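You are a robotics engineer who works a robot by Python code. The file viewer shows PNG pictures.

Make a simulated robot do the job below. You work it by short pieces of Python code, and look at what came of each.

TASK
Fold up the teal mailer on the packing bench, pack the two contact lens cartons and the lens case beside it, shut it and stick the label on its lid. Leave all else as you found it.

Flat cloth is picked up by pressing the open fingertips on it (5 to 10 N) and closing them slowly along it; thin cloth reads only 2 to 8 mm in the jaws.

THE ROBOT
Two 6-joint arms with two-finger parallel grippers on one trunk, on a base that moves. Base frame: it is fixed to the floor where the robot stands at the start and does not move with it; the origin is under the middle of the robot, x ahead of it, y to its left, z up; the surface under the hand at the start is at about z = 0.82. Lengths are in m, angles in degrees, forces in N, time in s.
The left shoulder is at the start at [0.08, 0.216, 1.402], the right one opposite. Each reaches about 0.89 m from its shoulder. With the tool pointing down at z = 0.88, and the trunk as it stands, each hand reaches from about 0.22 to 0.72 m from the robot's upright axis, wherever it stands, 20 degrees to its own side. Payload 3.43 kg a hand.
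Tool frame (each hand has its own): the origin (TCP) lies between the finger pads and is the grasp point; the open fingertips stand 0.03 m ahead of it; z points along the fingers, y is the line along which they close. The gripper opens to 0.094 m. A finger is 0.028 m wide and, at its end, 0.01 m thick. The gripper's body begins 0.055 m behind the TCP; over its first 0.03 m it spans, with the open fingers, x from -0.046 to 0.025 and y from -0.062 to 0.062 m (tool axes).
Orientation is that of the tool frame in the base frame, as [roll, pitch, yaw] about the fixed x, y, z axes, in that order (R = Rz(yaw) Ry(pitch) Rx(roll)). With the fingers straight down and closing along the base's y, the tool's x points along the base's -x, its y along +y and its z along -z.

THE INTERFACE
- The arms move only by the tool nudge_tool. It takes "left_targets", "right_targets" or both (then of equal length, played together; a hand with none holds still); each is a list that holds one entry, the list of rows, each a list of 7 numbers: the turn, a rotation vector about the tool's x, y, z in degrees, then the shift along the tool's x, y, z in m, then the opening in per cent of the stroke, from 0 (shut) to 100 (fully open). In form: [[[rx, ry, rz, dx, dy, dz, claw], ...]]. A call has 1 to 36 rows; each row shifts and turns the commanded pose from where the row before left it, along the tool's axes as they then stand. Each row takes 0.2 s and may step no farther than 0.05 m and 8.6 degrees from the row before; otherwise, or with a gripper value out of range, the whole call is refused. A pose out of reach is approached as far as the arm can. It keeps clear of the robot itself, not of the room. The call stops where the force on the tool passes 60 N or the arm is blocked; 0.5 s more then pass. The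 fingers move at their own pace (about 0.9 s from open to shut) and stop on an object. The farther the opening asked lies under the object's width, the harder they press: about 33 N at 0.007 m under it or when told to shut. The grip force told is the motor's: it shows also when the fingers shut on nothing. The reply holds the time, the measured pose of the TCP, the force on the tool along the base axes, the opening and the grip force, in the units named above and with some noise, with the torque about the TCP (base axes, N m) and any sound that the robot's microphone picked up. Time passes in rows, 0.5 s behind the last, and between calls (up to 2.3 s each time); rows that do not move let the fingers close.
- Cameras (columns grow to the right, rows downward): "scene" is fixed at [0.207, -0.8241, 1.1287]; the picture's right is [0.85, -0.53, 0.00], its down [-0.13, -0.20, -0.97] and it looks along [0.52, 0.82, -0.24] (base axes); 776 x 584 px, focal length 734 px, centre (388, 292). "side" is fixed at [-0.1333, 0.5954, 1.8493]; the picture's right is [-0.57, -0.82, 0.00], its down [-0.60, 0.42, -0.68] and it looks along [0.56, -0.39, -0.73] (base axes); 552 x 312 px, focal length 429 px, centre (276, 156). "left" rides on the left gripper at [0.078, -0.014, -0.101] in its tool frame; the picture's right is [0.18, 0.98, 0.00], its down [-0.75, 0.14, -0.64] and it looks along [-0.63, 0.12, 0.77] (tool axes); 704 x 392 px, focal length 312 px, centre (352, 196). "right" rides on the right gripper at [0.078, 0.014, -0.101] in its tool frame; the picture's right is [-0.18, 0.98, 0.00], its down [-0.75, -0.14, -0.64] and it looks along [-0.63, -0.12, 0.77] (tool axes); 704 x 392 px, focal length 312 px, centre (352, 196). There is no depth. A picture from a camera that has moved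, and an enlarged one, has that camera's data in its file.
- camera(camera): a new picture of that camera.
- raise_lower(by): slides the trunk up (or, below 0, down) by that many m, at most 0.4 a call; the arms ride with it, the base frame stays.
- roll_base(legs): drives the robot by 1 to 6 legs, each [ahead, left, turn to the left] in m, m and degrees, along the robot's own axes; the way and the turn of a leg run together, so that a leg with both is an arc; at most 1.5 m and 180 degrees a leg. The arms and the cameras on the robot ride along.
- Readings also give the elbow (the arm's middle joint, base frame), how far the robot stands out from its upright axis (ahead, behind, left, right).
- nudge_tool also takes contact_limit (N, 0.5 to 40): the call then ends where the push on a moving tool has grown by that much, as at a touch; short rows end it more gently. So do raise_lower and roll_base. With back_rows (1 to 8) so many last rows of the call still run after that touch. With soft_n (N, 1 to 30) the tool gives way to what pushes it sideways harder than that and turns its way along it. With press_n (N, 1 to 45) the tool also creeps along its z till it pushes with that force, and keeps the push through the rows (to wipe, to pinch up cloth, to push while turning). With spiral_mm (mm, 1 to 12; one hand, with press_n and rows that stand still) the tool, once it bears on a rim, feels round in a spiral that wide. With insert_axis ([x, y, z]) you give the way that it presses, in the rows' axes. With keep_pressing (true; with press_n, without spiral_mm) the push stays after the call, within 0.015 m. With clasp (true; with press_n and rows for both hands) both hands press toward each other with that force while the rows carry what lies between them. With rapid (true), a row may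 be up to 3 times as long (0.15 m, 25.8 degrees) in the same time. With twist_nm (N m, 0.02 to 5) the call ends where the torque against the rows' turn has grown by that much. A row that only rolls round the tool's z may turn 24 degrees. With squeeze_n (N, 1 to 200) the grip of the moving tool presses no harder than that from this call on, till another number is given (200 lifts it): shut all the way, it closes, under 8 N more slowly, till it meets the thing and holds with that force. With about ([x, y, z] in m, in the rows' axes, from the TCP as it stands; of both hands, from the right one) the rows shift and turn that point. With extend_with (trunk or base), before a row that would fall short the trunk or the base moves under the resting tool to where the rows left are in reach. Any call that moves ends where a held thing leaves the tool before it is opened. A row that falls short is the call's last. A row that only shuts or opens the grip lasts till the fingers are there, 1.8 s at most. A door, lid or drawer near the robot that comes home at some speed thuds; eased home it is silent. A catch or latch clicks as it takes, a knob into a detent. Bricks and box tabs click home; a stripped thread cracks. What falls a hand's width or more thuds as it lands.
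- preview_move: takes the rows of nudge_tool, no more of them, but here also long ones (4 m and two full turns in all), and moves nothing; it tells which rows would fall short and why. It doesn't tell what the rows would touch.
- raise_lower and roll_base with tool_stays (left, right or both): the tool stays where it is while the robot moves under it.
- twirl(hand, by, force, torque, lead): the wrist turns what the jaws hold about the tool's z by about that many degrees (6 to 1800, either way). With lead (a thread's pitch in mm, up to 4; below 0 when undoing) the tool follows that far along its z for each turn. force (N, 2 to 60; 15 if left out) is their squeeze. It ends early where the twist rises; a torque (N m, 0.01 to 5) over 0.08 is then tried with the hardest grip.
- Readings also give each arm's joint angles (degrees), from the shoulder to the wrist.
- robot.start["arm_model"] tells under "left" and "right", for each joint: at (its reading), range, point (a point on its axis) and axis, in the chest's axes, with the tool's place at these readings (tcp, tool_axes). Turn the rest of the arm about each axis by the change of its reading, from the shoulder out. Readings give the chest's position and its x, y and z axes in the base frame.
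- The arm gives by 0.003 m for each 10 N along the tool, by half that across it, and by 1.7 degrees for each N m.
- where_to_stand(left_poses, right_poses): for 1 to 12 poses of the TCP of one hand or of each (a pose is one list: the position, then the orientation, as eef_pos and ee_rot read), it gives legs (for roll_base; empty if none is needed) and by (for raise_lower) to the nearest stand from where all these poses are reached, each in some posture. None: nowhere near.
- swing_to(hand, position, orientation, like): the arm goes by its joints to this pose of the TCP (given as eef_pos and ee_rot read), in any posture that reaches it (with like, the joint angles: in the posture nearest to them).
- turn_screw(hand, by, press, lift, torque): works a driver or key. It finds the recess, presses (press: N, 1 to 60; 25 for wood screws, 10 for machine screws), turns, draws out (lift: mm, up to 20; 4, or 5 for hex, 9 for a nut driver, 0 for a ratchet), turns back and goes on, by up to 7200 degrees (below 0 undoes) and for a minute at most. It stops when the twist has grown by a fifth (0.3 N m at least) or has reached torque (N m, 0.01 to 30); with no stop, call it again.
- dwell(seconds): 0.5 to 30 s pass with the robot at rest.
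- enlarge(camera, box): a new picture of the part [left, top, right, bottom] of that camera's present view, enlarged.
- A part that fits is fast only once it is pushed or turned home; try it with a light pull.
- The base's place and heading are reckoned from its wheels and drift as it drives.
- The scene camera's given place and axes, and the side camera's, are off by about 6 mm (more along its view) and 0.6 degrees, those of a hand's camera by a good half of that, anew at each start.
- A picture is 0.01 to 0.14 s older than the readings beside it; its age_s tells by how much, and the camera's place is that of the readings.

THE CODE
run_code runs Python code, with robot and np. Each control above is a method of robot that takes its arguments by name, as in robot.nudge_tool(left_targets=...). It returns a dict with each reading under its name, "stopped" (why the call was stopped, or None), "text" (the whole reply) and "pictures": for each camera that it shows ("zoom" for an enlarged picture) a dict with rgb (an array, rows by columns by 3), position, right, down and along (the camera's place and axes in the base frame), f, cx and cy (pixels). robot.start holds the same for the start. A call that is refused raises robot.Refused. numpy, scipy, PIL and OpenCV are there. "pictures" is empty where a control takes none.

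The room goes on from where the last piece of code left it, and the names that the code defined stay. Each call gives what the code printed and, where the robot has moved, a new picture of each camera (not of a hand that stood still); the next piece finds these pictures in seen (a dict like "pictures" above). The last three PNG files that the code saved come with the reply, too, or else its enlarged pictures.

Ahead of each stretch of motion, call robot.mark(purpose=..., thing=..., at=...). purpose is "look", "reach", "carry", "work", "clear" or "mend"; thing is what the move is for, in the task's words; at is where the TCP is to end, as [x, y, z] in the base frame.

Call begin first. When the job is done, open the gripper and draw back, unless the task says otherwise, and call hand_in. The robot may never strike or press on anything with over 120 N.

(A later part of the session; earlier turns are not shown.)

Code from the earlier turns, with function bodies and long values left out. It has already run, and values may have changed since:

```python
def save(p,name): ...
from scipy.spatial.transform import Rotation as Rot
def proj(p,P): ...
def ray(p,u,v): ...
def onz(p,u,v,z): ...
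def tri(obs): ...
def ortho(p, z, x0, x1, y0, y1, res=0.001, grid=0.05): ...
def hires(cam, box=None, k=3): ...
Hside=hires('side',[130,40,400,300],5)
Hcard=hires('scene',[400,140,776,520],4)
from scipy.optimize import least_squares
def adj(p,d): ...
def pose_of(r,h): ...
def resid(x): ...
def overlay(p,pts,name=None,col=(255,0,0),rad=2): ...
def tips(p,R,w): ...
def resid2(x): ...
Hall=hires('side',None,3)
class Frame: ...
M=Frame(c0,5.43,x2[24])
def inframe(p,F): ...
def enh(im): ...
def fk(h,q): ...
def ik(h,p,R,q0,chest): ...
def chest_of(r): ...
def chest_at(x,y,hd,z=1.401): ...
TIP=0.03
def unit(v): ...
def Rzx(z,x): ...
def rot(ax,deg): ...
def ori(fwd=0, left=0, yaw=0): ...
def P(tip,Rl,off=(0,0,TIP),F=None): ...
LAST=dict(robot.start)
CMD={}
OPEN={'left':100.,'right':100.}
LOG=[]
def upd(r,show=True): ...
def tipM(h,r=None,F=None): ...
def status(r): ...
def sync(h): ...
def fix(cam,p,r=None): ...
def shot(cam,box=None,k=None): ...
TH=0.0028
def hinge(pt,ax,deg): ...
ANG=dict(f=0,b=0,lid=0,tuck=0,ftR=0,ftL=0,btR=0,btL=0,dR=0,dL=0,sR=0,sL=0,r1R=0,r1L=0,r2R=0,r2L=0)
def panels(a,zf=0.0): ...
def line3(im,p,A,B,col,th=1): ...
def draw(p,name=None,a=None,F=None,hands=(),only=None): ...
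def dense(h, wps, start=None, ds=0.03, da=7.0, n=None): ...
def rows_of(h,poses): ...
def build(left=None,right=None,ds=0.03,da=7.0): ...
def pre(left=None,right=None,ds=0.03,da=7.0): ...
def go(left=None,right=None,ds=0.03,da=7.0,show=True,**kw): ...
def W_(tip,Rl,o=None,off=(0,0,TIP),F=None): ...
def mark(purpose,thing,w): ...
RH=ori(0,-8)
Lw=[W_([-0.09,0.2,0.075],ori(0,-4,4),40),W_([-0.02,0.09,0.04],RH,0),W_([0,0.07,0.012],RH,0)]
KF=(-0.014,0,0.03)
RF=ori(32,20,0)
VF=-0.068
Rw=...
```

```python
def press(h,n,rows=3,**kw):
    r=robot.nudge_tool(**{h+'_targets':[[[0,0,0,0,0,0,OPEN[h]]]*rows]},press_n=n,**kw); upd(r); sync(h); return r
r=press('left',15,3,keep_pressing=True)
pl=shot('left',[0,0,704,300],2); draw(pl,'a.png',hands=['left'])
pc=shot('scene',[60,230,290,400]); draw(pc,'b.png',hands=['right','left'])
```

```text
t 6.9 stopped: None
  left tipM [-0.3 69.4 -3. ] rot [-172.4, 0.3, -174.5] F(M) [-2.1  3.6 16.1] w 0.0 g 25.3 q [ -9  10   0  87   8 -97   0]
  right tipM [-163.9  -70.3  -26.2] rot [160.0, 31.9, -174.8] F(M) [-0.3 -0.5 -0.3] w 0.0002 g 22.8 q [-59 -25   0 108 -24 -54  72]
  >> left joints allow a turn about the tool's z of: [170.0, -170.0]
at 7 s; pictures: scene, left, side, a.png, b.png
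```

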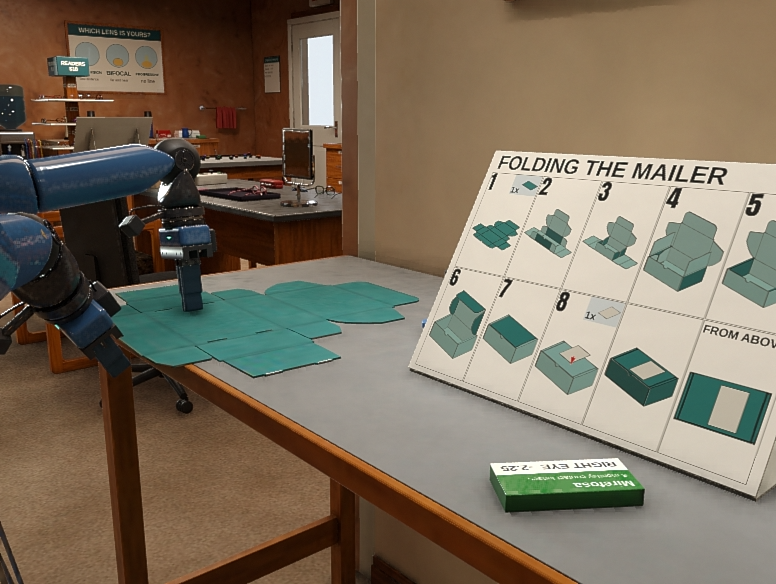

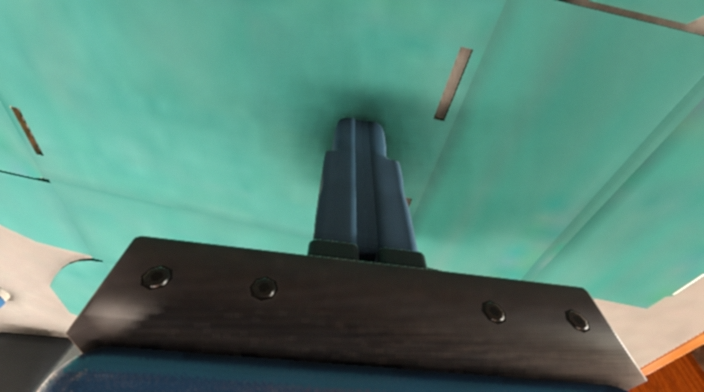

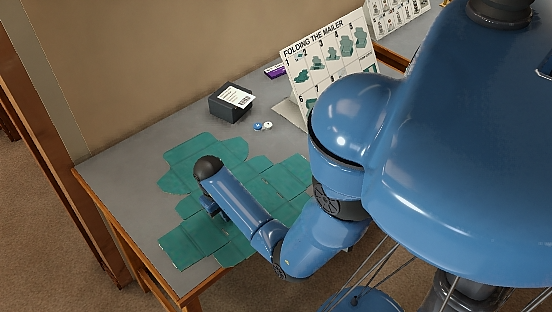

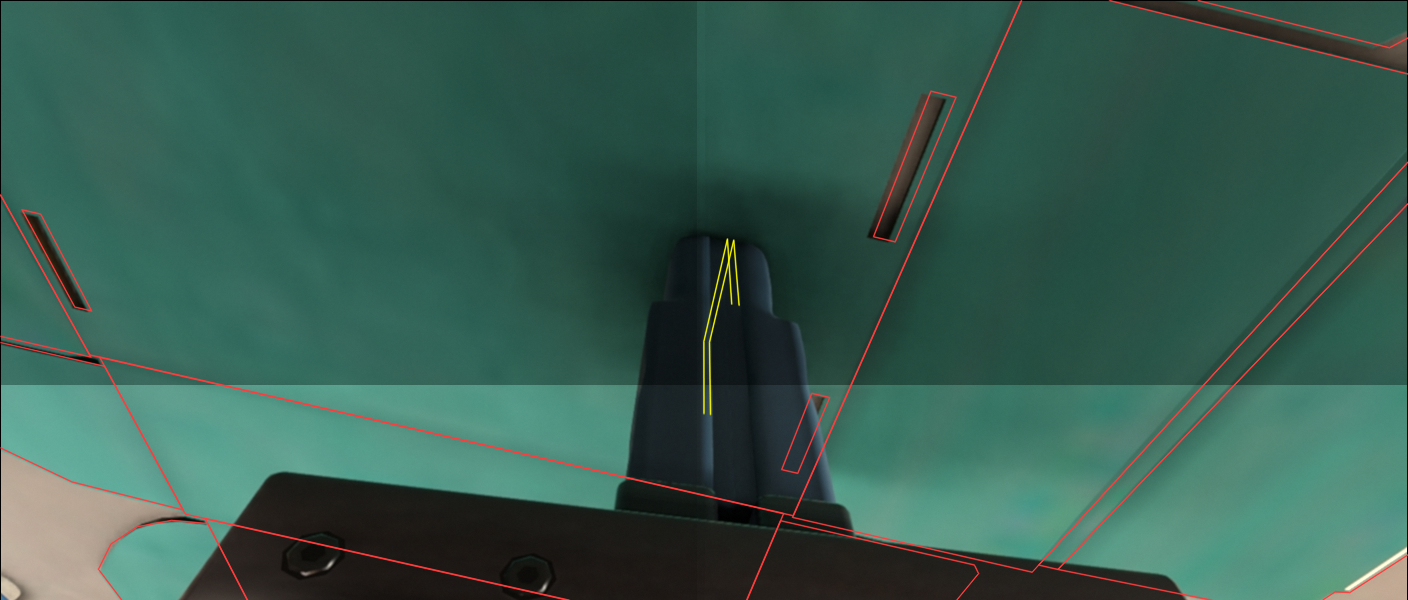

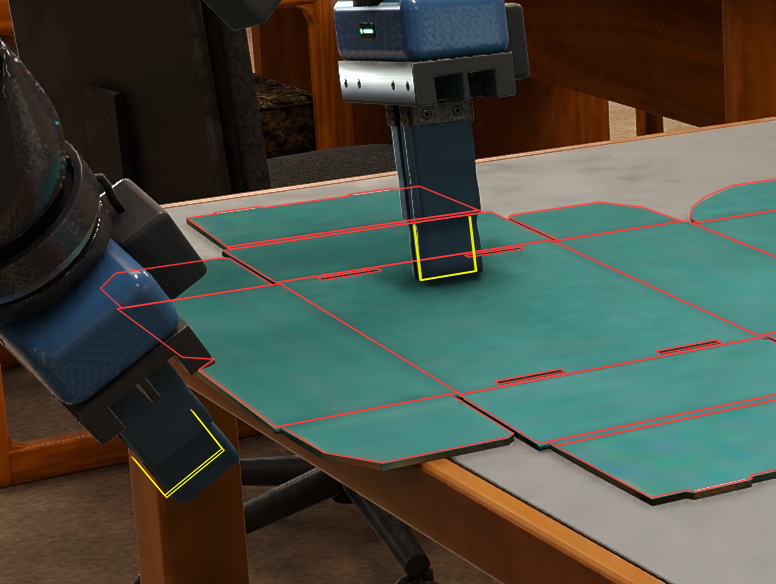

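```python
TIP=0.027; KF=(-0.014,0,0.027)
def W_(tip,Rl,o=None,off=None,F=None): return (*P(tip,Rl,off if off is not None else (0,0,TIP),F),o)
def fK(th,r=0.058): return [-0.069-r*np.cos(np.radians(th)),VF,-0.002+r*np.sin(np.radians(th))]
sync('right')
Rw=[W_([-0.137,VF,-0.018],RF,0,KF),W_([-0.129,VF,-0.005],RF,0,KF)]+[W_(fK(t),RF,0,KF) for t in range(8,109,10)]
mark('work','teal mailer',Rw[-1])
r=go(None,Rw,ds=0.012)
a=dict(ANG,f=110)
pc=shot('scene',[60,210,330,410]); draw(pc,'a.png',a,hands=['right','left'])
```

```text
right err mm [1.8 1.2 2. ] deg 0.5
t 10.3 stopped: None
  left tipM [ 1.6 67.4  0.6] rot [-172.1, 0.7, -174.3] F(M) [ 3.1 -2.5 14.5] w 0.0 g 25.5 q [ -9  10   0  87   8 -97   0]
  right tipM [-61.2 -66.7  47.8] rot [159.8, 31.9, -174.2] F(M) [-3.4  0.3  2.4] w 0.0002 g 23.2 q [-37 -16   0 116  -8 -63  41]
  >> right joints allow a turn about the tool's z of: [130.0, -210.0]
at 10 s; pictures: scene, right, left, side, a.png
```

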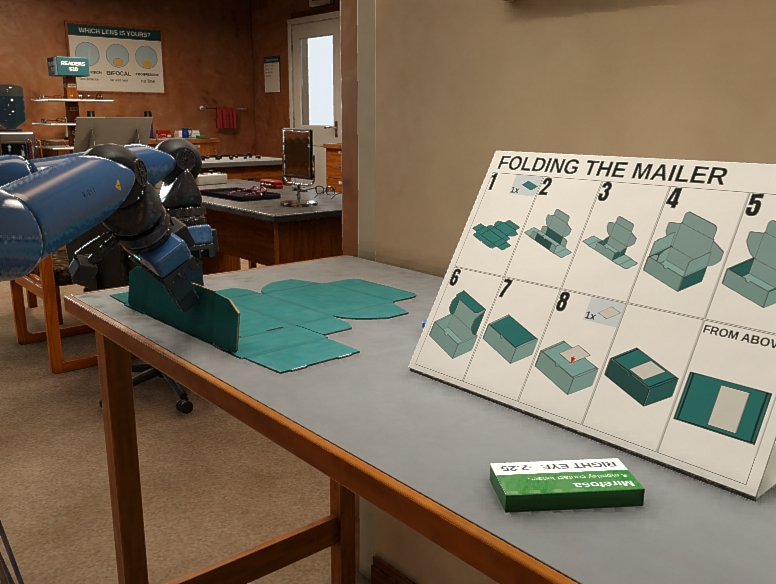

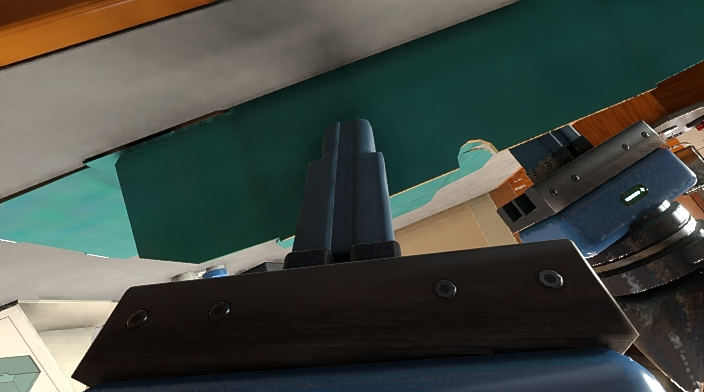

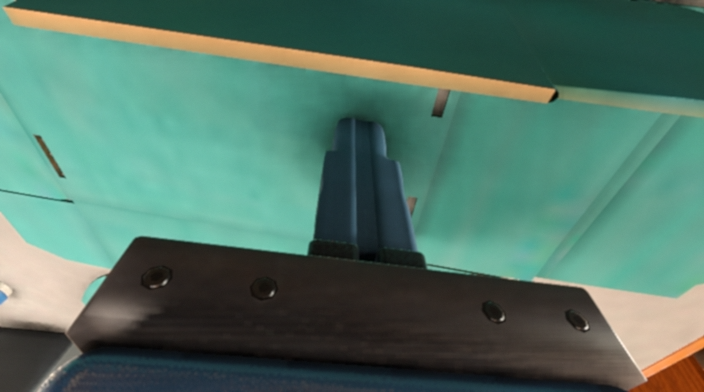

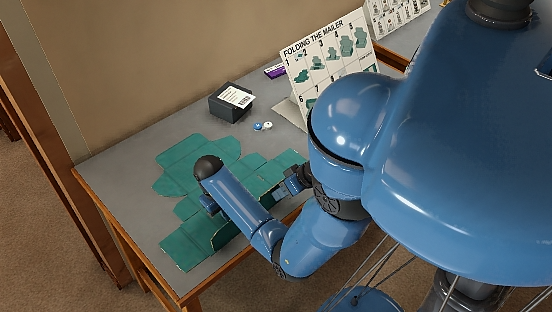

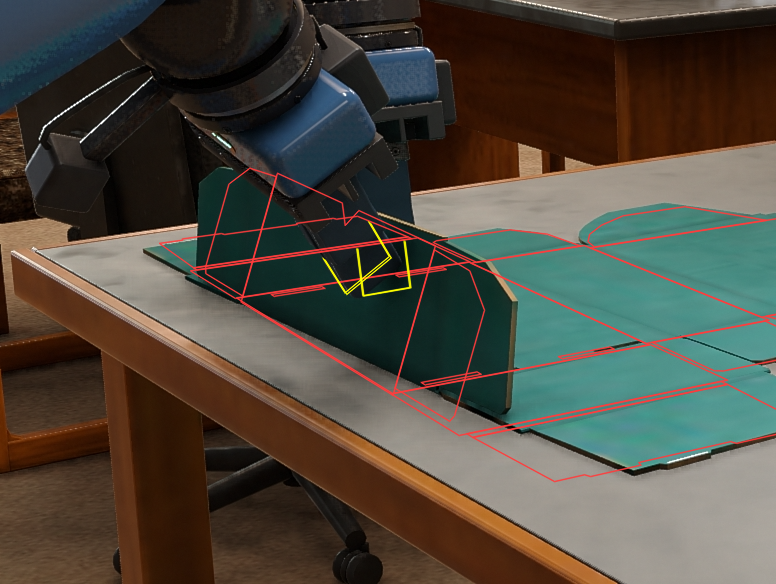

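```python
pc=shot('scene',[90,240,440,400],4); save(pc,'a.png')
pl=shot('left',[0,0,704,320],2); save(pl,'b.png')
pr=shot('right',[0,0,704,320],2); save(pr,'c.png')
```

```text
at 10 s; pictures: a.png, b.png, c.png
```

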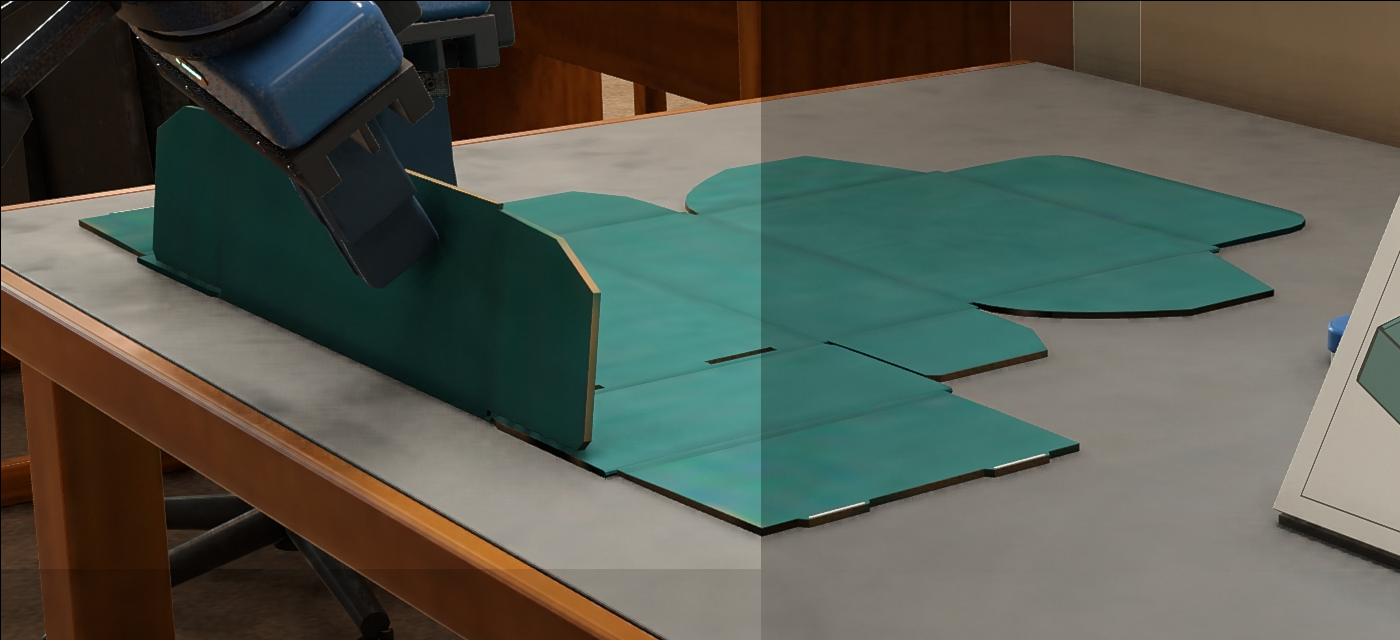

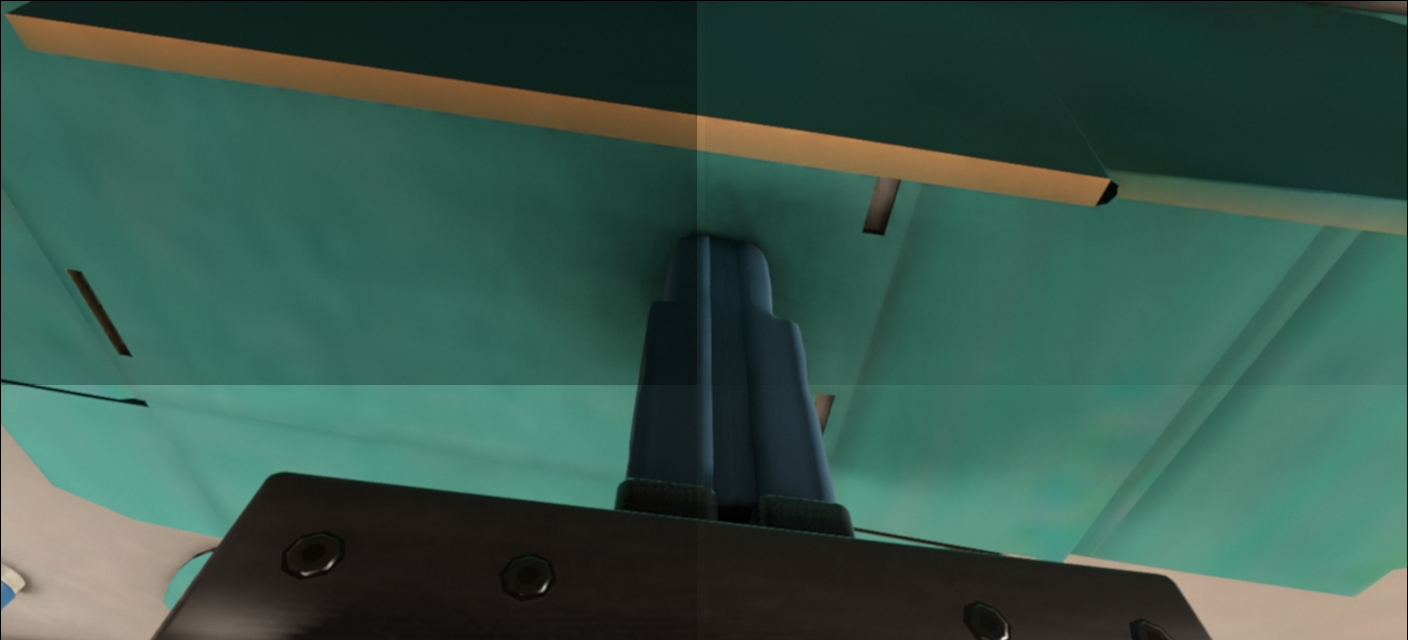

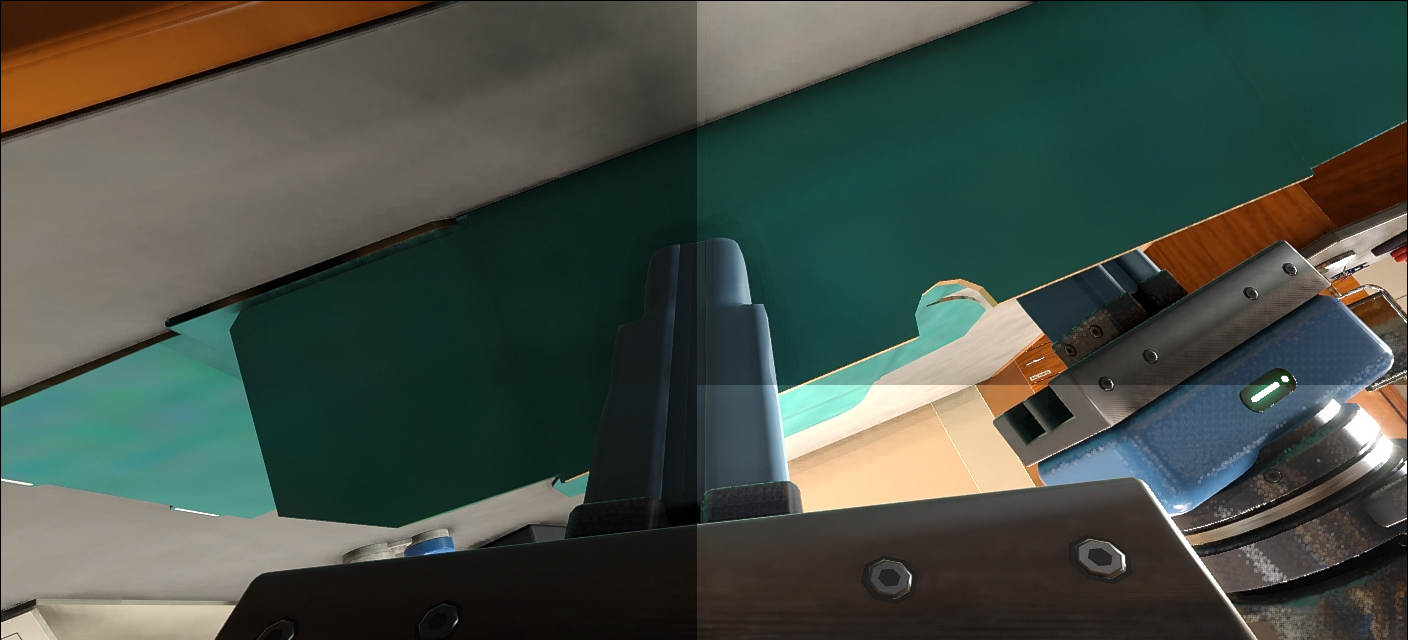

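```python
def Ts(a):
    hz=-TH/2; T={'base':np.eye(4)}
    T['f']=hinge([-.069,0,hz],[0,1,0],a['f']); T['b']=hinge([.069,0,hz],[0,-1,0],a['b'])
    T['lid']=T['b']@hinge([.1435,0,hz],[0,-1,0],a['lid']); T['tuck']=T['lid']@hinge([.277,0,hz],[0,-1,0],a['tuck'])
    for S_,s in(('R',-1),('L',1)):
        T['ft'+S_]=T['f']@hinge([0,s*.1045,hz],[s,0,0],a['ft'+S_]); T['bt'+S_]=T['b']@hinge([0,s*.1045,hz],[s,0,0],a['bt'+S_])
        T['d'+S_]=T['lid']@hinge([0,s*.097,hz],[s,0,0],a['d'+S_]); T['s'+S_]=hinge([0,s*.1075,hz],[s,0,0],a['s'+S_])
        T['r1'+S_]=T['s'+S_]@hinge([0,s*.183,hz],[s,0,0],a['r1'+S_]); T['r2'+S_]=T['r1'+S_]@hinge([0,s*.189,hz],[s,0,0],a['r2'+S_])
    return T
def pt(pan,u,v,z=0,a=None): return (Ts(a or ANG)[pan]@np.array([u,v,z,1]))[:3]
def fit(ob,free=(),pose=True,commit=True,init=None):
    global M
    a0=dict(ANG,**(init or {}))
    def un(x):
        F=Frame(M.o[:2]+x[:2]*pose,M.yaw+x[2]*pose,M.o[2]); a=dict(a0); a.update({k:x[3+i] for i,k in enumerate(free)}); return F,a
    def res(x):
        F,a=un(x); T=Ts(a); out=[]
        for p,pan,(u,v,z),uv in ob:
            X=F.w((T[pan]@np.array([u,v,z,1]))[:3]); d=(X-p['position'])@p['along']
            out+=list((proj(p,X)[0]-uv)*d/p['f']*1000)
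        return np.r_[out,x[:2]*10,x[2]*0.01,(x[3:]-[a0[k] for k in free])*0.005]
    s=least_squares(res,np.r_[0,0,0,[a0[k] for k in free]],loss='soft_l1',x_scale=np.r_[.001,.001,1,np.ones(len(free))])
    F,a=un(s.x); print('pose',np.round(F.o,4),round(F.yaw,2),'shift',np.round(M.l(F.o)*1000,1),{k:round(float(a[k]),1) for k in free}); print('res mm',np.round(s.fun[:2*len(ob)],1))
    if commit: M=F; ANG.update(a)
    return F,a
M0=M
fit([(pc,'r2R',(-.063,-.262,0),(762,527)),(pc,'r2R',(.063,-.262,0),(1079,444)),(pc,'r2L',(-.063,.262,0),(79,219)),(pc,'dR',(.248,-.1625,0),(1273,290)),(pc,'dL',(.248,.1625,0),(804,156)),(pc,'btR',(.1255,-.169,0),(1047,350)),
(pc,'ftR',(-.1255,-.169,-TH),(593,293)),(pc,'ftR',(-.139,-.145,-TH),(556,239)),(pc,'f',(-.143,-.1045,-TH),(498,205)),
(pl,'base',(.051,-.099,0),(131,356)),(pl,'base',(-.022,.099,0),(863,233)),(pl,'r2L',(.063,.262,0),(1356,596)),(pl,'f',(-.143,.1045,-TH),(1110,178)),(pl,'f',(-.143,.011,-TH),(6,14)),
(pr,'f',(-.143,.1045,-TH),(1313,174)),(pr,'ftR',(-.1255,-.169,-TH),(279,516)),(pr,'ftR',(-.139,-.145,-TH),(399,526)),(pr,'sR',(-.0698,-.183,0),(167,325))],free=['f','ftR'],init=dict(f=95))
status(LAST)
draw(pc,'a.png');
```

```text
pose [0.5561 0.2369 0.8253] 10.53 shift [10.1 -2.3  0. ] {'f': 96.9, 'ftR': 0.4}
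res mm [-0.   0.2 -0.4 -0.5 -0.4  0.6 -0.2 -0.6 -0.4 -0.2 -0.5 -0.4  0.3  0.5  0.6  0.3 -0.7  0.4  0.8  0.3 -0.3  0.1 -1.9  0.1  0.1 -0.2  1.1 -0.2 -1.8 -0.5 -0.4
 -1.4 -1.9 -0.3  0.3 -0. ]
t 10.3 stopped: None
  left tipM [-2.3 70.2  0.6] rot [-172.1, 0.7, -174.3] F(M) [ 2.8 -2.8 14.5] w 0.0 g 25.5 q [ -9  10   0  87   8 -97   0]
  right tipM [-76.8 -57.8  47.8] rot [159.8, 31.9, -174.2] F(M) [-3.3  0.6  2.4] w 0.0002 g 23.2 q [-37 -16   0 116  -8 -63  41]
  >> right joints allow a turn about the tool's z of: [130.0, -210.0]
at 10 s; pictures: a.png
```

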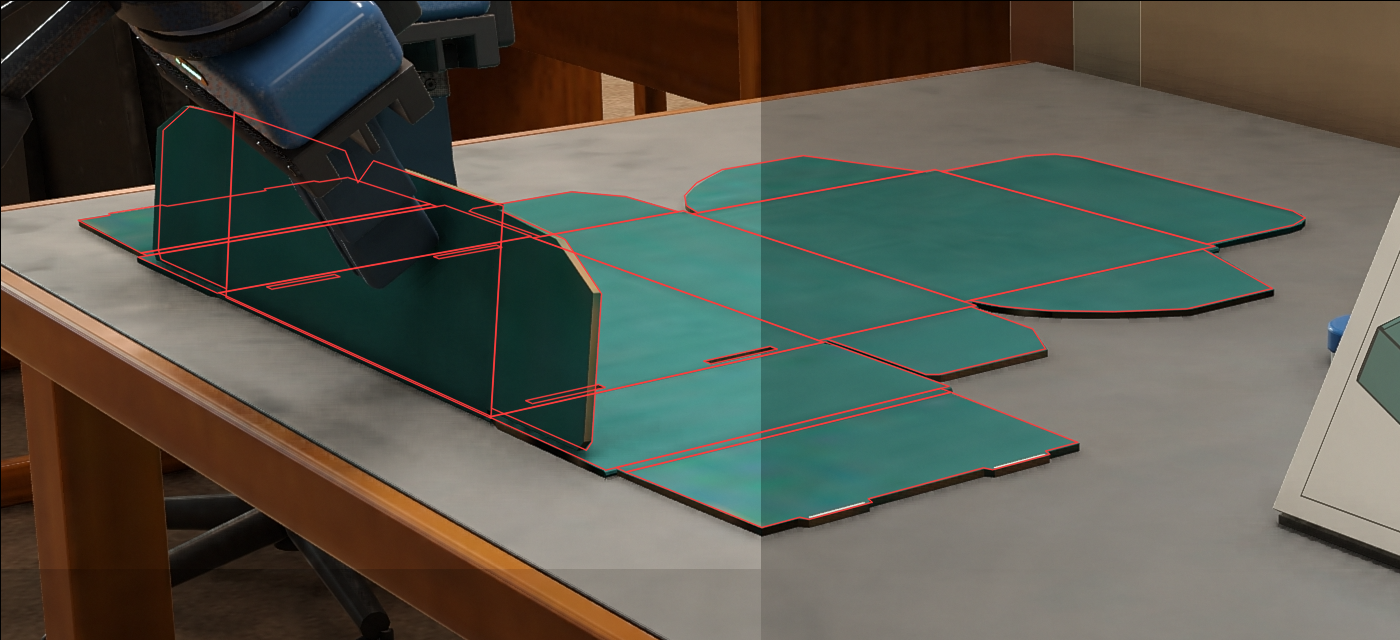

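```python
r=press('left',25,2,keep_pressing=True)
sync('right'); VF=-0.058; RFl=M.R.T@CMD['right'][1]
K0=M.l(CMD['right'][0]+CMD['right'][1]@np.array(KF)); print(K0, np.degrees(np.arctan2(K0[2]+.002,-(K0[0]+.069))), np.hypot(K0[2]+.002,K0[0]+.069))
VF=K0[1]
Rw=[W_(fK(t,0.058),RFl,0,KF) for t in (105,115,124)]
mark('work','teal mailer',Rw[-1])
r=go(None,Rw,ds=0.012)
pc1=shot('scene',[120,240,340,400]); draw(pc1,'a.png',dict(ANG,f=125))
Rw=[W_(fK(t,0.058),RFl,0,KF) for t in (112,100,88,76)]
mark('clear','teal mailer',Rw[-1])
r=go(None,Rw,ds=0.014)
pc=shot('scene',[120,240,340,400]); draw(pc,'b.png',dict(ANG,f=90))
```

```text
t 10.9 stopped: None
  left tipM [-2.4 70.3  0.5] rot [-172.2, 0.8, -174.2] F(M) [ 2.5 -0.1 25.2] w 0.0 g 25.8 q [ -9  10   0  87   8 -96   0]
  right tipM [-76.9 -57.9  47.6] rot [159.8, 32.1, -174.3] F(M) [-2.4  0.4  1.4] w 0.0002 g 23.2 q [-37 -16   0 115  -8 -63  42]
  >> left joints allow a turn about the tool's z of: [170.0, -170.0]
[-0.06509664 -0.05886096  0.05505373] 93.91381667039121 0.057187098785966596
right err mm [-2.5 -1.2  0.4] deg 0.3
t 11.9 stopped: None
  left tipM [-2.3 70.1  0.5] rot [-172.2, 0.8, -174.2] F(M) [ 2.8  0.7 24.3] w 0.0 g 26.2 q [ -9  10   0  87   8 -96   0]
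  right tipM [-51.  -59.   38.9] rot [159.8, 31.8, -174.2] F(M) [-5.3  1.1  0.1] w 0.0002 g 23.0 q [-33 -13   0 111  -5 -62  37]
  >> right joints allow a turn about the tool's z of: [130.0, -210.0]
right err mm [ 0.9  0.5 -0.2] deg 0.3
t 13.6 stopped: None
  left tipM [-2.3 70.2  0.4] rot [-172.3, 0.7, -174.2] F(M) [ 2.2 -0.7 25.6] w 0.0 g 25.6 q [ -9  10   0  87   8 -97   0]
  right tipM [-93.8 -57.5  46.6] rot [159.9, 32.3, -174.5] F(M) [ 0.4 -1.2  0.4] w 0.0002 g 22.8 q [-40 -18   0 117 -10 -62  45]
  >> right joints allow a turn about the tool's z of: [120.0, -210.0]
at 14 s; pictures: scene, right, side, a.png, b.png
```

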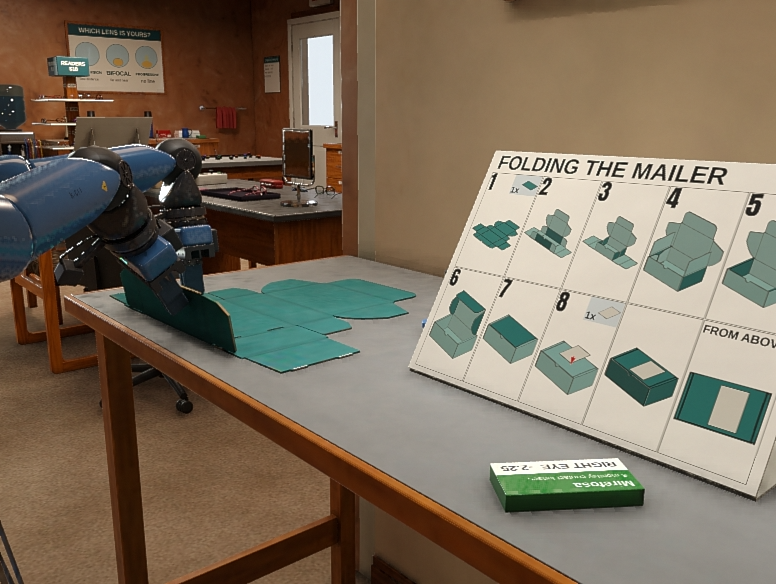

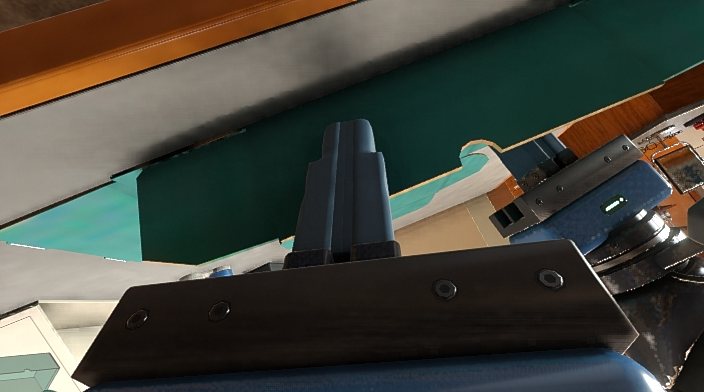

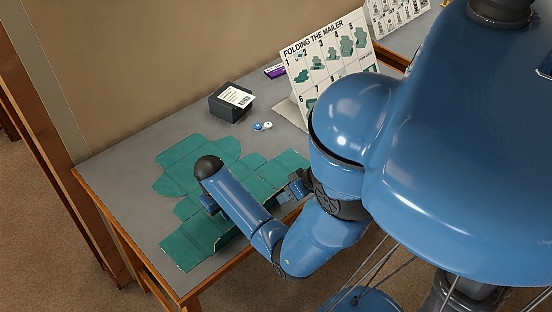

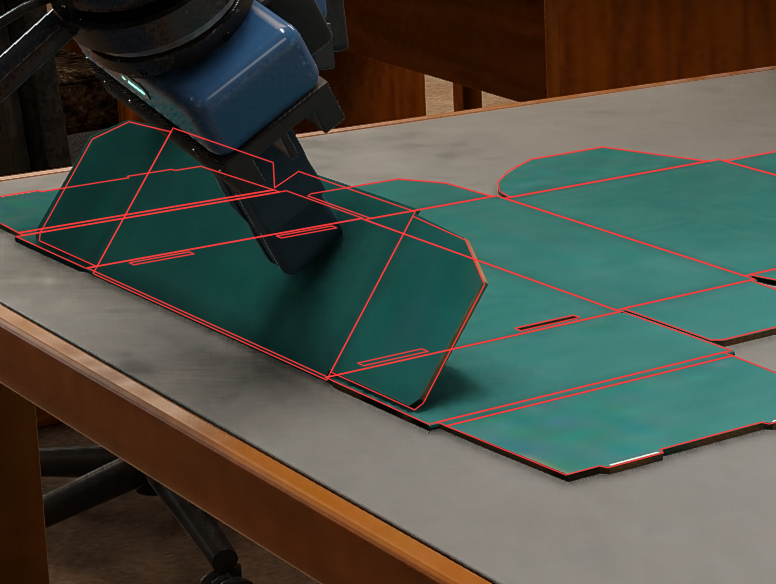

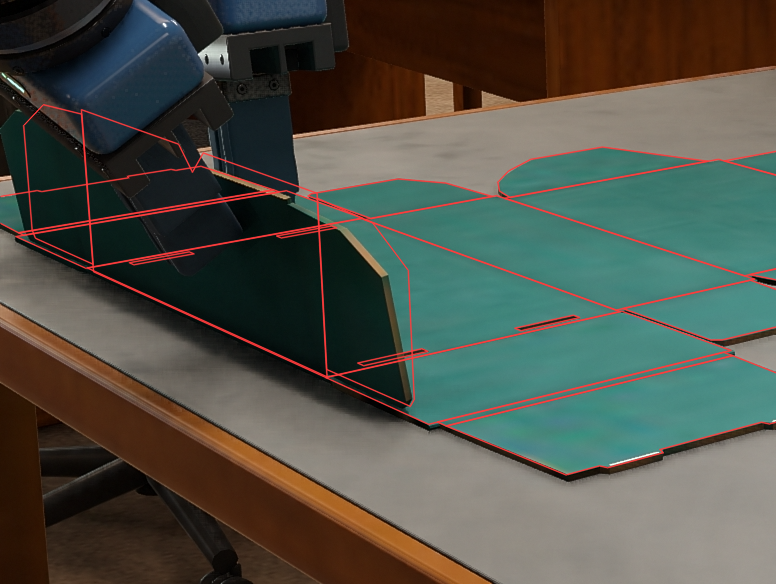

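```python
r=upd(robot.dwell(seconds=1.0))
pr=shot('right',[290,80,420,160]); save(pr,'a.png')
pc=shot('scene',[150,270,250,350]); save(pc,'b.png')
print([ (l['time'],l.get('right_wrist_force'),l.get('right_ft_torque')) for l in LOG])
```

```text
t 14.6 stopped: None
  left tipM [-2.3 70.2  0.4] rot [-172.3, 0.7, -174.2] F(M) [ 1.9 -0.3 24.9] w 0.0 g 25.3 q [ -9  10   0  87   8 -97   0]
  right tipM [-94.6 -57.6  44.7] rot [159.9, 32.2, -174.4] F(M) [-0.4  0.3 -0.7] w 0.0002 g 23.3 q [-40 -18   0 116 -10 -62  45]
[(2.0, [-0.7, -0.3, -0.8], [-0.03, 0.04, 0.02]), (5.2, [0.0, -0.3, 0.0], [-0.02, 0.04, -0.01]), (6.0, [-0.8, 0.0, -0.3], [0.01, -0.01, -0.02]), (6.9, [-0.3, -0.5, -0.3], [0.02, -0.01, 0.01]), (10.3, [-3.4, 0.0, 2.4], [0.01, 0.05, 0.05]), (10.9, [-2.4, 0.0, 1.4], [0.0, -0.01, 0.01]), (11.9, [-5.4, 0.1, 0.1], [-0.01, 0.09, 0.02]), (13.6, [0.6, -1.1, 0.4], [0.0, 0.0, 0.0]), (14.6, [-0.4, 0.2, -0.7], [0.02, -0.04, 0.0])]
at 15 s; pictures: scene, side, a.png, b.png
```

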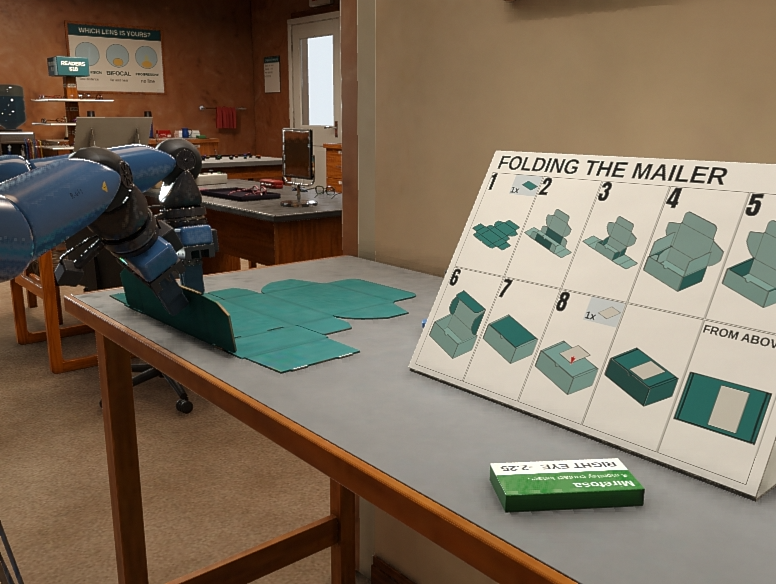

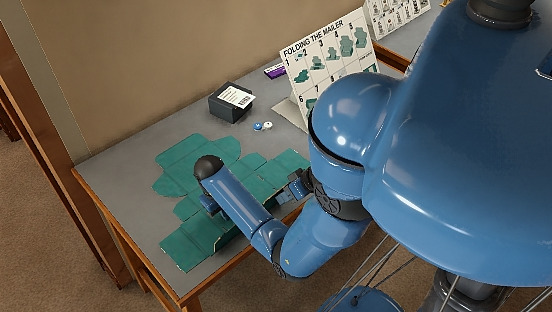

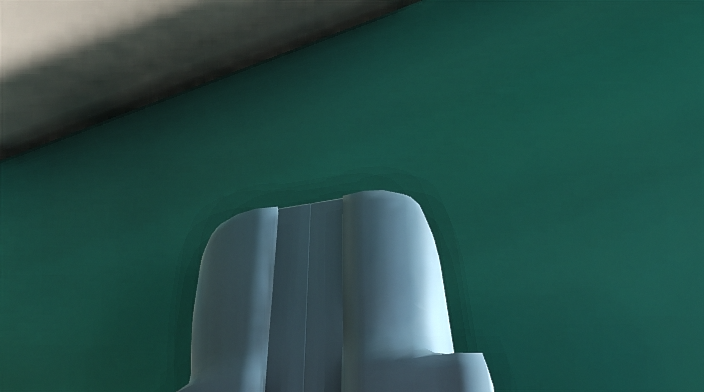

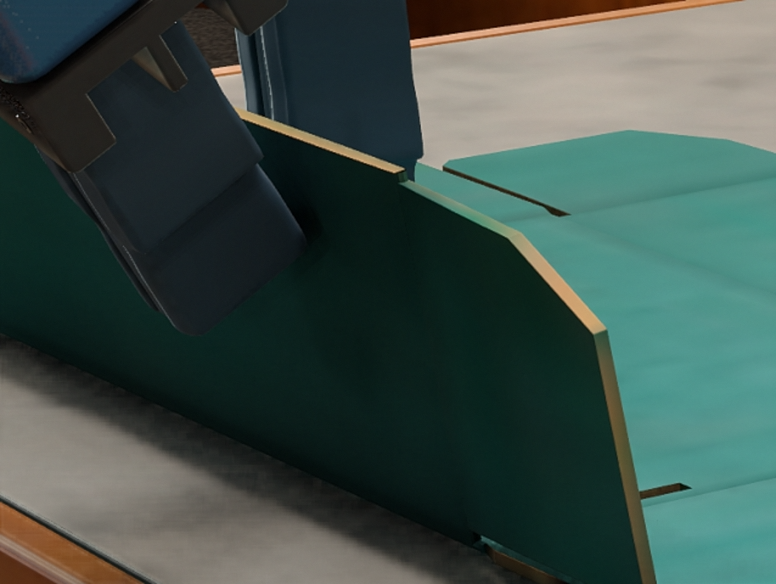

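```python
ANG['f']=77
def Tw(pan,a,F=None):
    F=F or M; T=np.eye(4); T[:3,:3]=F.R; T[:3,3]=F.o; return T@Ts(a)[pan]
def H(p,R): T=np.eye(4); T[:3,:3]=R; T[:3,3]=p; return T
cp,cR=chest_of(LAST)
UD=0.219
def chk(h,wps,dz=0,q=None,every=1):
    q=q if q is not None else LAST[h+'_joint angles']; cp,cR=chest_of(LAST)
    for i,w in enumerate(wps):
        q,e,pts=ik(h,w[0],w[1],q,(cp+[0,0,dz],cR))
        if i%every==0 or e>1e-3 or i==len(wps)-1: print('  ',i,np.round(q).astype(int),round(e,4),'elb',np.round(pts[3],2),'wr',np.round(pts[5],2))
scoop=W_([UD,-0.1635,-0.003],ori(0,9),80,(0,-0.0376,TIP))
pinch=W_(pt('dR',UD,-0.097-0.036,-TH/2,dict(ANG,dR=76)),ori(0,14),0)
a0=dict(ANG,dR=76); G=np.linalg.inv(Tw('dR',a0))@H(*pinch[:2])
path=[(0,0),(20,-20),(45,-45),(75,-55),(105,-62),(135,-68),(80,-40)]
hw=[]
for b,l in path:
    T=Tw('dR',dict(a0,b=b,lid=l))@G; hw.append((T[:3,3],T[:3,:3],0)); print(b,l,np.round(M.l(T[:3,3]),3),'cam',np.round(M.l((T@[0.078,0.014,-0.101,1])[:3]),3))
for dz in(0,-0.06,-0.10):
    print(dz); chk('right',[scoop,pinch]+hw,dz); chk('left',[W_([-0.038,0.068,0],ori())],dz)
```

```text
0 0 [ 0.219 -0.112  0.06 ] cam [ 0.141 -0.123  0.161]
20 -20 [ 0.215 -0.112  0.085] cam [ 0.137 -0.123  0.187]
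45 -45 [ 0.197 -0.112  0.112] cam [ 0.119 -0.123  0.214]
75 -55 [ 0.138 -0.112  0.154] cam [ 0.03  -0.123  0.222]
105 -62 [ 0.063 -0.112  0.167] cam [-0.063 -0.123  0.188]
135 -68 [-0.01  -0.112  0.145] cam [-0.134 -0.123  0.112]
80 -40 [ 0.1   -0.112  0.167] cam [-0.024 -0.123  0.195]
0
   0 [ -8  48   0  28   9 -74  10] 0.0281 elb [ 0.5  -0.01  1.19] wr [0.77 0.11 1.07]
   1 [ -8  50   0  28  14 -75   9] 0.0162 elb [ 0.5  -0.01  1.2 ] wr [0.78 0.11 1.09]
   2 [ -8  50   0  28  14 -75   9] 0.0162 elb [ 0.5  -0.01  1.2 ] wr [0.78 0.11 1.09]
   3 [ -8  62   0   6  15 -65   7] 0.0014 elb [0.54 0.01 1.26] wr [0.79 0.12 1.11]
   4 [  -8   75    0   19  158 -110 -169] 0.8064 elb [0.56 0.02 1.34] wr [0.85 0.14 1.33]
   5 [  -9   80    0   19  137 -112 -167] 0.8288 elb [0.56 0.02 1.38] wr [0.85 0.15 1.39]
   6 [-19   1   0 114  -2 -70  17] 0.0 elb [ 0.26 -0.1   1.04] wr [0.51 0.06 1.14]
   7 [-30 -19   0 116 -32 -35  41] 0.0 elb [ 0.17 -0.18  1.05] wr [0.4  0.04 1.05]
   8 [-16   7   0 107   1 -73  15] 0.0 elb [ 0.3  -0.08  1.05] wr [0.56 0.07 1.15]
   0 [-14   5   0  93   0 -99  10] 0.0 elb [0.19 0.29 1.04] wr [0.51 0.3  1.06]
-0.06
   0 [ -8  59   0  13   9 -71   9] 0.0036 elb [0.53 0.   1.19] wr [0.8  0.12 1.06]
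   1 [ -8  53   0  31  14 -81  11] 0.0 elb [ 0.51 -0.    1.15] wr [0.8  0.12 1.08]
   2 [ -8  53   0  31  14 -81  11] 0.0 elb [ 0.51 -0.    1.15] wr [0.8  0.12 1.08]
   3 [ -8  50   0  42  14 -89  13] 0.0 elb [ 0.5  -0.01  1.14] wr [0.8  0.12 1.11]
   4 [ -9  45   0  55  14 -97  15] 0.0 elb [ 0.49 -0.01  1.11] wr [0.78 0.11 1.14]
   5 [-12  26   0  96   8 -99  17] 0.0 elb [ 0.4  -0.04  1.03] wr [0.65 0.09 1.17]
   6 [-19   4   0 121  -2 -81  17] 0.0 elb [ 0.28 -0.09  0.98] wr [0.51 0.06 1.14]
   7 [-30 -18   0 126 -26 -44  32] 0.0 elb [ 0.17 -0.18  0.98] wr [0.4  0.04 1.05]
   8 [-16  11   0 114   1 -83  15] 0.0 elb [ 0.32 -0.07  0.99] wr [0.56 0.07 1.15]
   0 [ -14    7    0  103    0 -109   10] 0.0 elb [0.19 0.29 0.99] wr [0.51 0.3  1.06]
-0.1
   0 [ -8  52   0  35   9 -86  12] 0.0 elb [ 0.51 -0.01  1.11] wr [0.8  0.12 1.06]
   1 [ -8  51   0  42  14 -90  13] 0.0 elb [ 0.51 -0.01  1.1 ] wr [0.8  0.12 1.08]
   2 [ -8  51   0  42  14 -90  13] 0.0 elb [ 0.51 -0.01  1.1 ] wr [0.8  0.12 1.08]
   3 [ -8  50   0  49  14 -96  14] 0.0 elb [ 0.5  -0.01  1.1 ] wr [0.8  0.12 1.11]
   4 [  -9   46    0   60   14 -103   17] 0.0 elb [ 0.49 -0.01  1.08] wr [0.78 0.11 1.14]
   5 [ -12   29    0   99    8 -105   17] 0.0 elb [ 0.41 -0.03  1.  ] wr [0.65 0.09 1.17]
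   6 [-19   8   0 125  -2 -88  17] 0.0 elb [ 0.3  -0.08  0.95] wr [0.51 0.06 1.14]
   7 [-30 -16   0 132 -23 -52  28] 0.0 elb [ 0.18 -0.17  0.94] wr [0.4  0.04 1.05]
   8 [-16  14   0 117   1 -90  15] 0.0 elb [ 0.33 -0.06  0.96] wr [0.56 0.07 1.15]
   0 [ -14    8    0  108    0 -115   10] 0.0075 elb [0.21 0.29 0.95] wr [0.51 0.3  1.06]
at 15 s; pictures: none, as the robot has not moved
```

```python
hs=fix('side',Hside); ZB=M.o[2]-TH
b=onz(hs,517,420,ZB); print('disp near corner',b)
for z in(0.88,0.89,0.90,0.91): print(z,proj(hs,[b[0],b[1],z]))
print('disp left',onz(hs,397,356,ZB),'right',onz(hs,612,336,ZB))
for z in(0.895,0.905):
    L=[onz(hs,*uv,z) for uv in[(568,343),(630,284),(501,230),(436,284)]]; print(z,np.round(L,4),[round(np.linalg.norm(L[i]-L[i-1]),4) for i in range(4)])
print('case',onz(hs,639,428,ZB+0.016),onz(hs,690,423,ZB+0.016))
hc=fix('scene',Hcard); ha=fix('side',Hall)
print('card TL',tri([(hc,384,43),(ha,838,154)]),'BL',onz(hc,38,922,ZB),'BR',onz(hc,1424,1447,ZB),'foot',onz(hs,706,342,ZB))
g=[onz(hc,*uv,ZB) for uv in[(421,1490),(974,1463),(358,1359)]]; print('green',np.round(g,4))
for z in(0.838,0.84,0.842): print(z,proj(hc,[g[0][0],g[0][1],z]))
print('purple',onz(hs,709,198,ZB),onz(hs,671,168,ZB),onz(hs,779,168,ZB))
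pp=shot('side',[200,70,270,130]); save(pp,'a.png')
```

```text
disp near corner [0.87722394 0.08374129 0.82252036]
0.88 [[511.15369903 358.50739584]]
0.89 [[510.08340263 347.42939951]]
0.9 [[509.00246818 336.24129506]]
0.91 [[507.91073628 324.94143268]]
disp left [0.98657149 0.12096689 0.82252036] right [ 0.91678279 -0.02093231  0.82252036]
0.895 [[ 0.8534  0.0513  0.895 ]
 [ 0.8832 -0.0181  0.895 ]
 [ 0.9881  0.0257  0.895 ]
 [ 0.9605  0.0948  0.895 ]] [np.float64(0.1155), np.float64(0.0756), np.float64(0.1137), np.float64(0.0744)]
0.905 [[ 0.8431  0.057   0.905 ]
 [ 0.8726 -0.0117  0.905 ]
 [ 0.9764  0.0317  0.905 ]
 [ 0.949   0.1     0.905 ]] [np.float64(0.1143), np.float64(0.0748), np.float64(0.1125), np.float64(0.0736)]
case [0.80641141 0.02581076 0.83852036] [ 0.79063482 -0.00634121  0.83852036]
card TL (array([ 0.82938726, -0.07935914,  1.08706048]), [array([ 0.3, -0.2]), array([0. , 0.1])]) BL [ 0.68446924 -0.10271257  0.82252036] BR [ 0.75341206 -0.51728335  0.82252036] foot [ 0.87190556 -0.07447407  0.82252036]
green [[ 0.5656 -0.4229  0.8225]
 [ 0.6688 -0.4734  0.8225]
 [ 0.5895 -0.374   0.8225]]
0.838 [[ 424.45854368 1419.49447448]]
0.84 [[ 424.88005402 1410.34512418]]
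0.842 [[ 425.30224246 1401.18105493]]
purple [ 1.01585524 -0.17441891  0.82252036] [ 1.0662177  -0.1714927   0.82252036] [ 1.0170825  -0.24333607  0.82252036]
at 15 s; pictures: a.png
```

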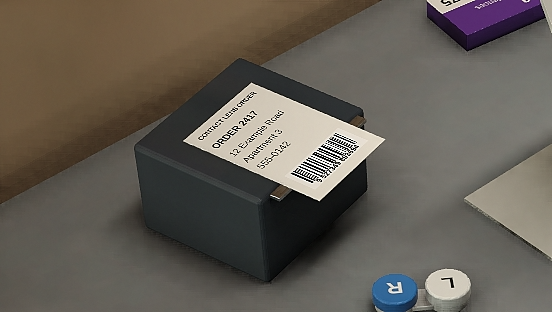

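```python
sync('left'); sync('right')
OS=80; HWp=0.094*OS/200+0.0005   # half opening to the pad face
PADR=(0,-HWp,TIP)
Lw=[W_([-0.006,0.07,0.009],ori(0,-6),0),W_([-0.036,0.068,0.012],ori(),42),W_([-0.038,0.068,0.007],ori(),42)]
Rw=[W_([-0.105,-0.075,0.095],ori(26,17),5),W_([-0.03,-0.12,0.115],ori(16,13),30),W_([0.10,-0.165,0.115],ori(7,10),60,PADR),W_([UD,-0.171,0.105],ori(0,9),OS,PADR)]
pre(Lw,Rw)
mark('reach','teal mailer',Rw[-1])
r=go(Lw,Rw,ds=0.035)
r=upd(robot.raise_lower(by=-0.08,tool_stays='left'))
sync('left'); sync('right')
pr=shot('right',[100,40,600,300],2); draw(pr,'a.png',hands=['right'])
pc=shot('scene',[90,220,440,400],3); draw(pc,'b.png',hands=['right','left'])
```

```text
16 rows: every row is in reach
left err mm [-0.4  1.5 -6.4] deg 0.3
right err mm [0.2 1.3 0.5] deg 0.1
t 18.3 stopped: None
  left tipM [-38.5  69.5   0.6] rot [-180.0, -0.2, -169.7] F(M) [ 4.5  1.7 11. ] w 0.0388 g 0.1 q [-14   5   0  94   0 -99  10]
  right tipM [ 219.2 -132.   111.4] rot [170.9, 0.0, -169.4] F(M) [-0.3  0.6 -0.2] w 0.0758 g 0.0 q [ -8  50   0  40   9 -89  12]
  >> left joints allow a turn about the tool's z of: [180.0, -160.0] | right joints allow a turn about the tool's z of: [160.0, -180.0]
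t 20.1 stopped: None
  left tipM [-39.8  68.8   1.1] rot [-180.0, -0.3, -169.6] F(M) [ 2.2  1.  11.8] w 0.0388 g 0.1 q [ -14    7    0  106    0 -113   10]
  right tipM [ 219.3 -131.9   33. ] rot [170.9, 0.1, -169.4] F(M) [ 0.1 -0.4  0.4] w 0.0758 g 0.1 q [ -8  50   0  40   9 -88  12]
at 20 s; pictures: scene, right, left, side, a.png, b.png
```

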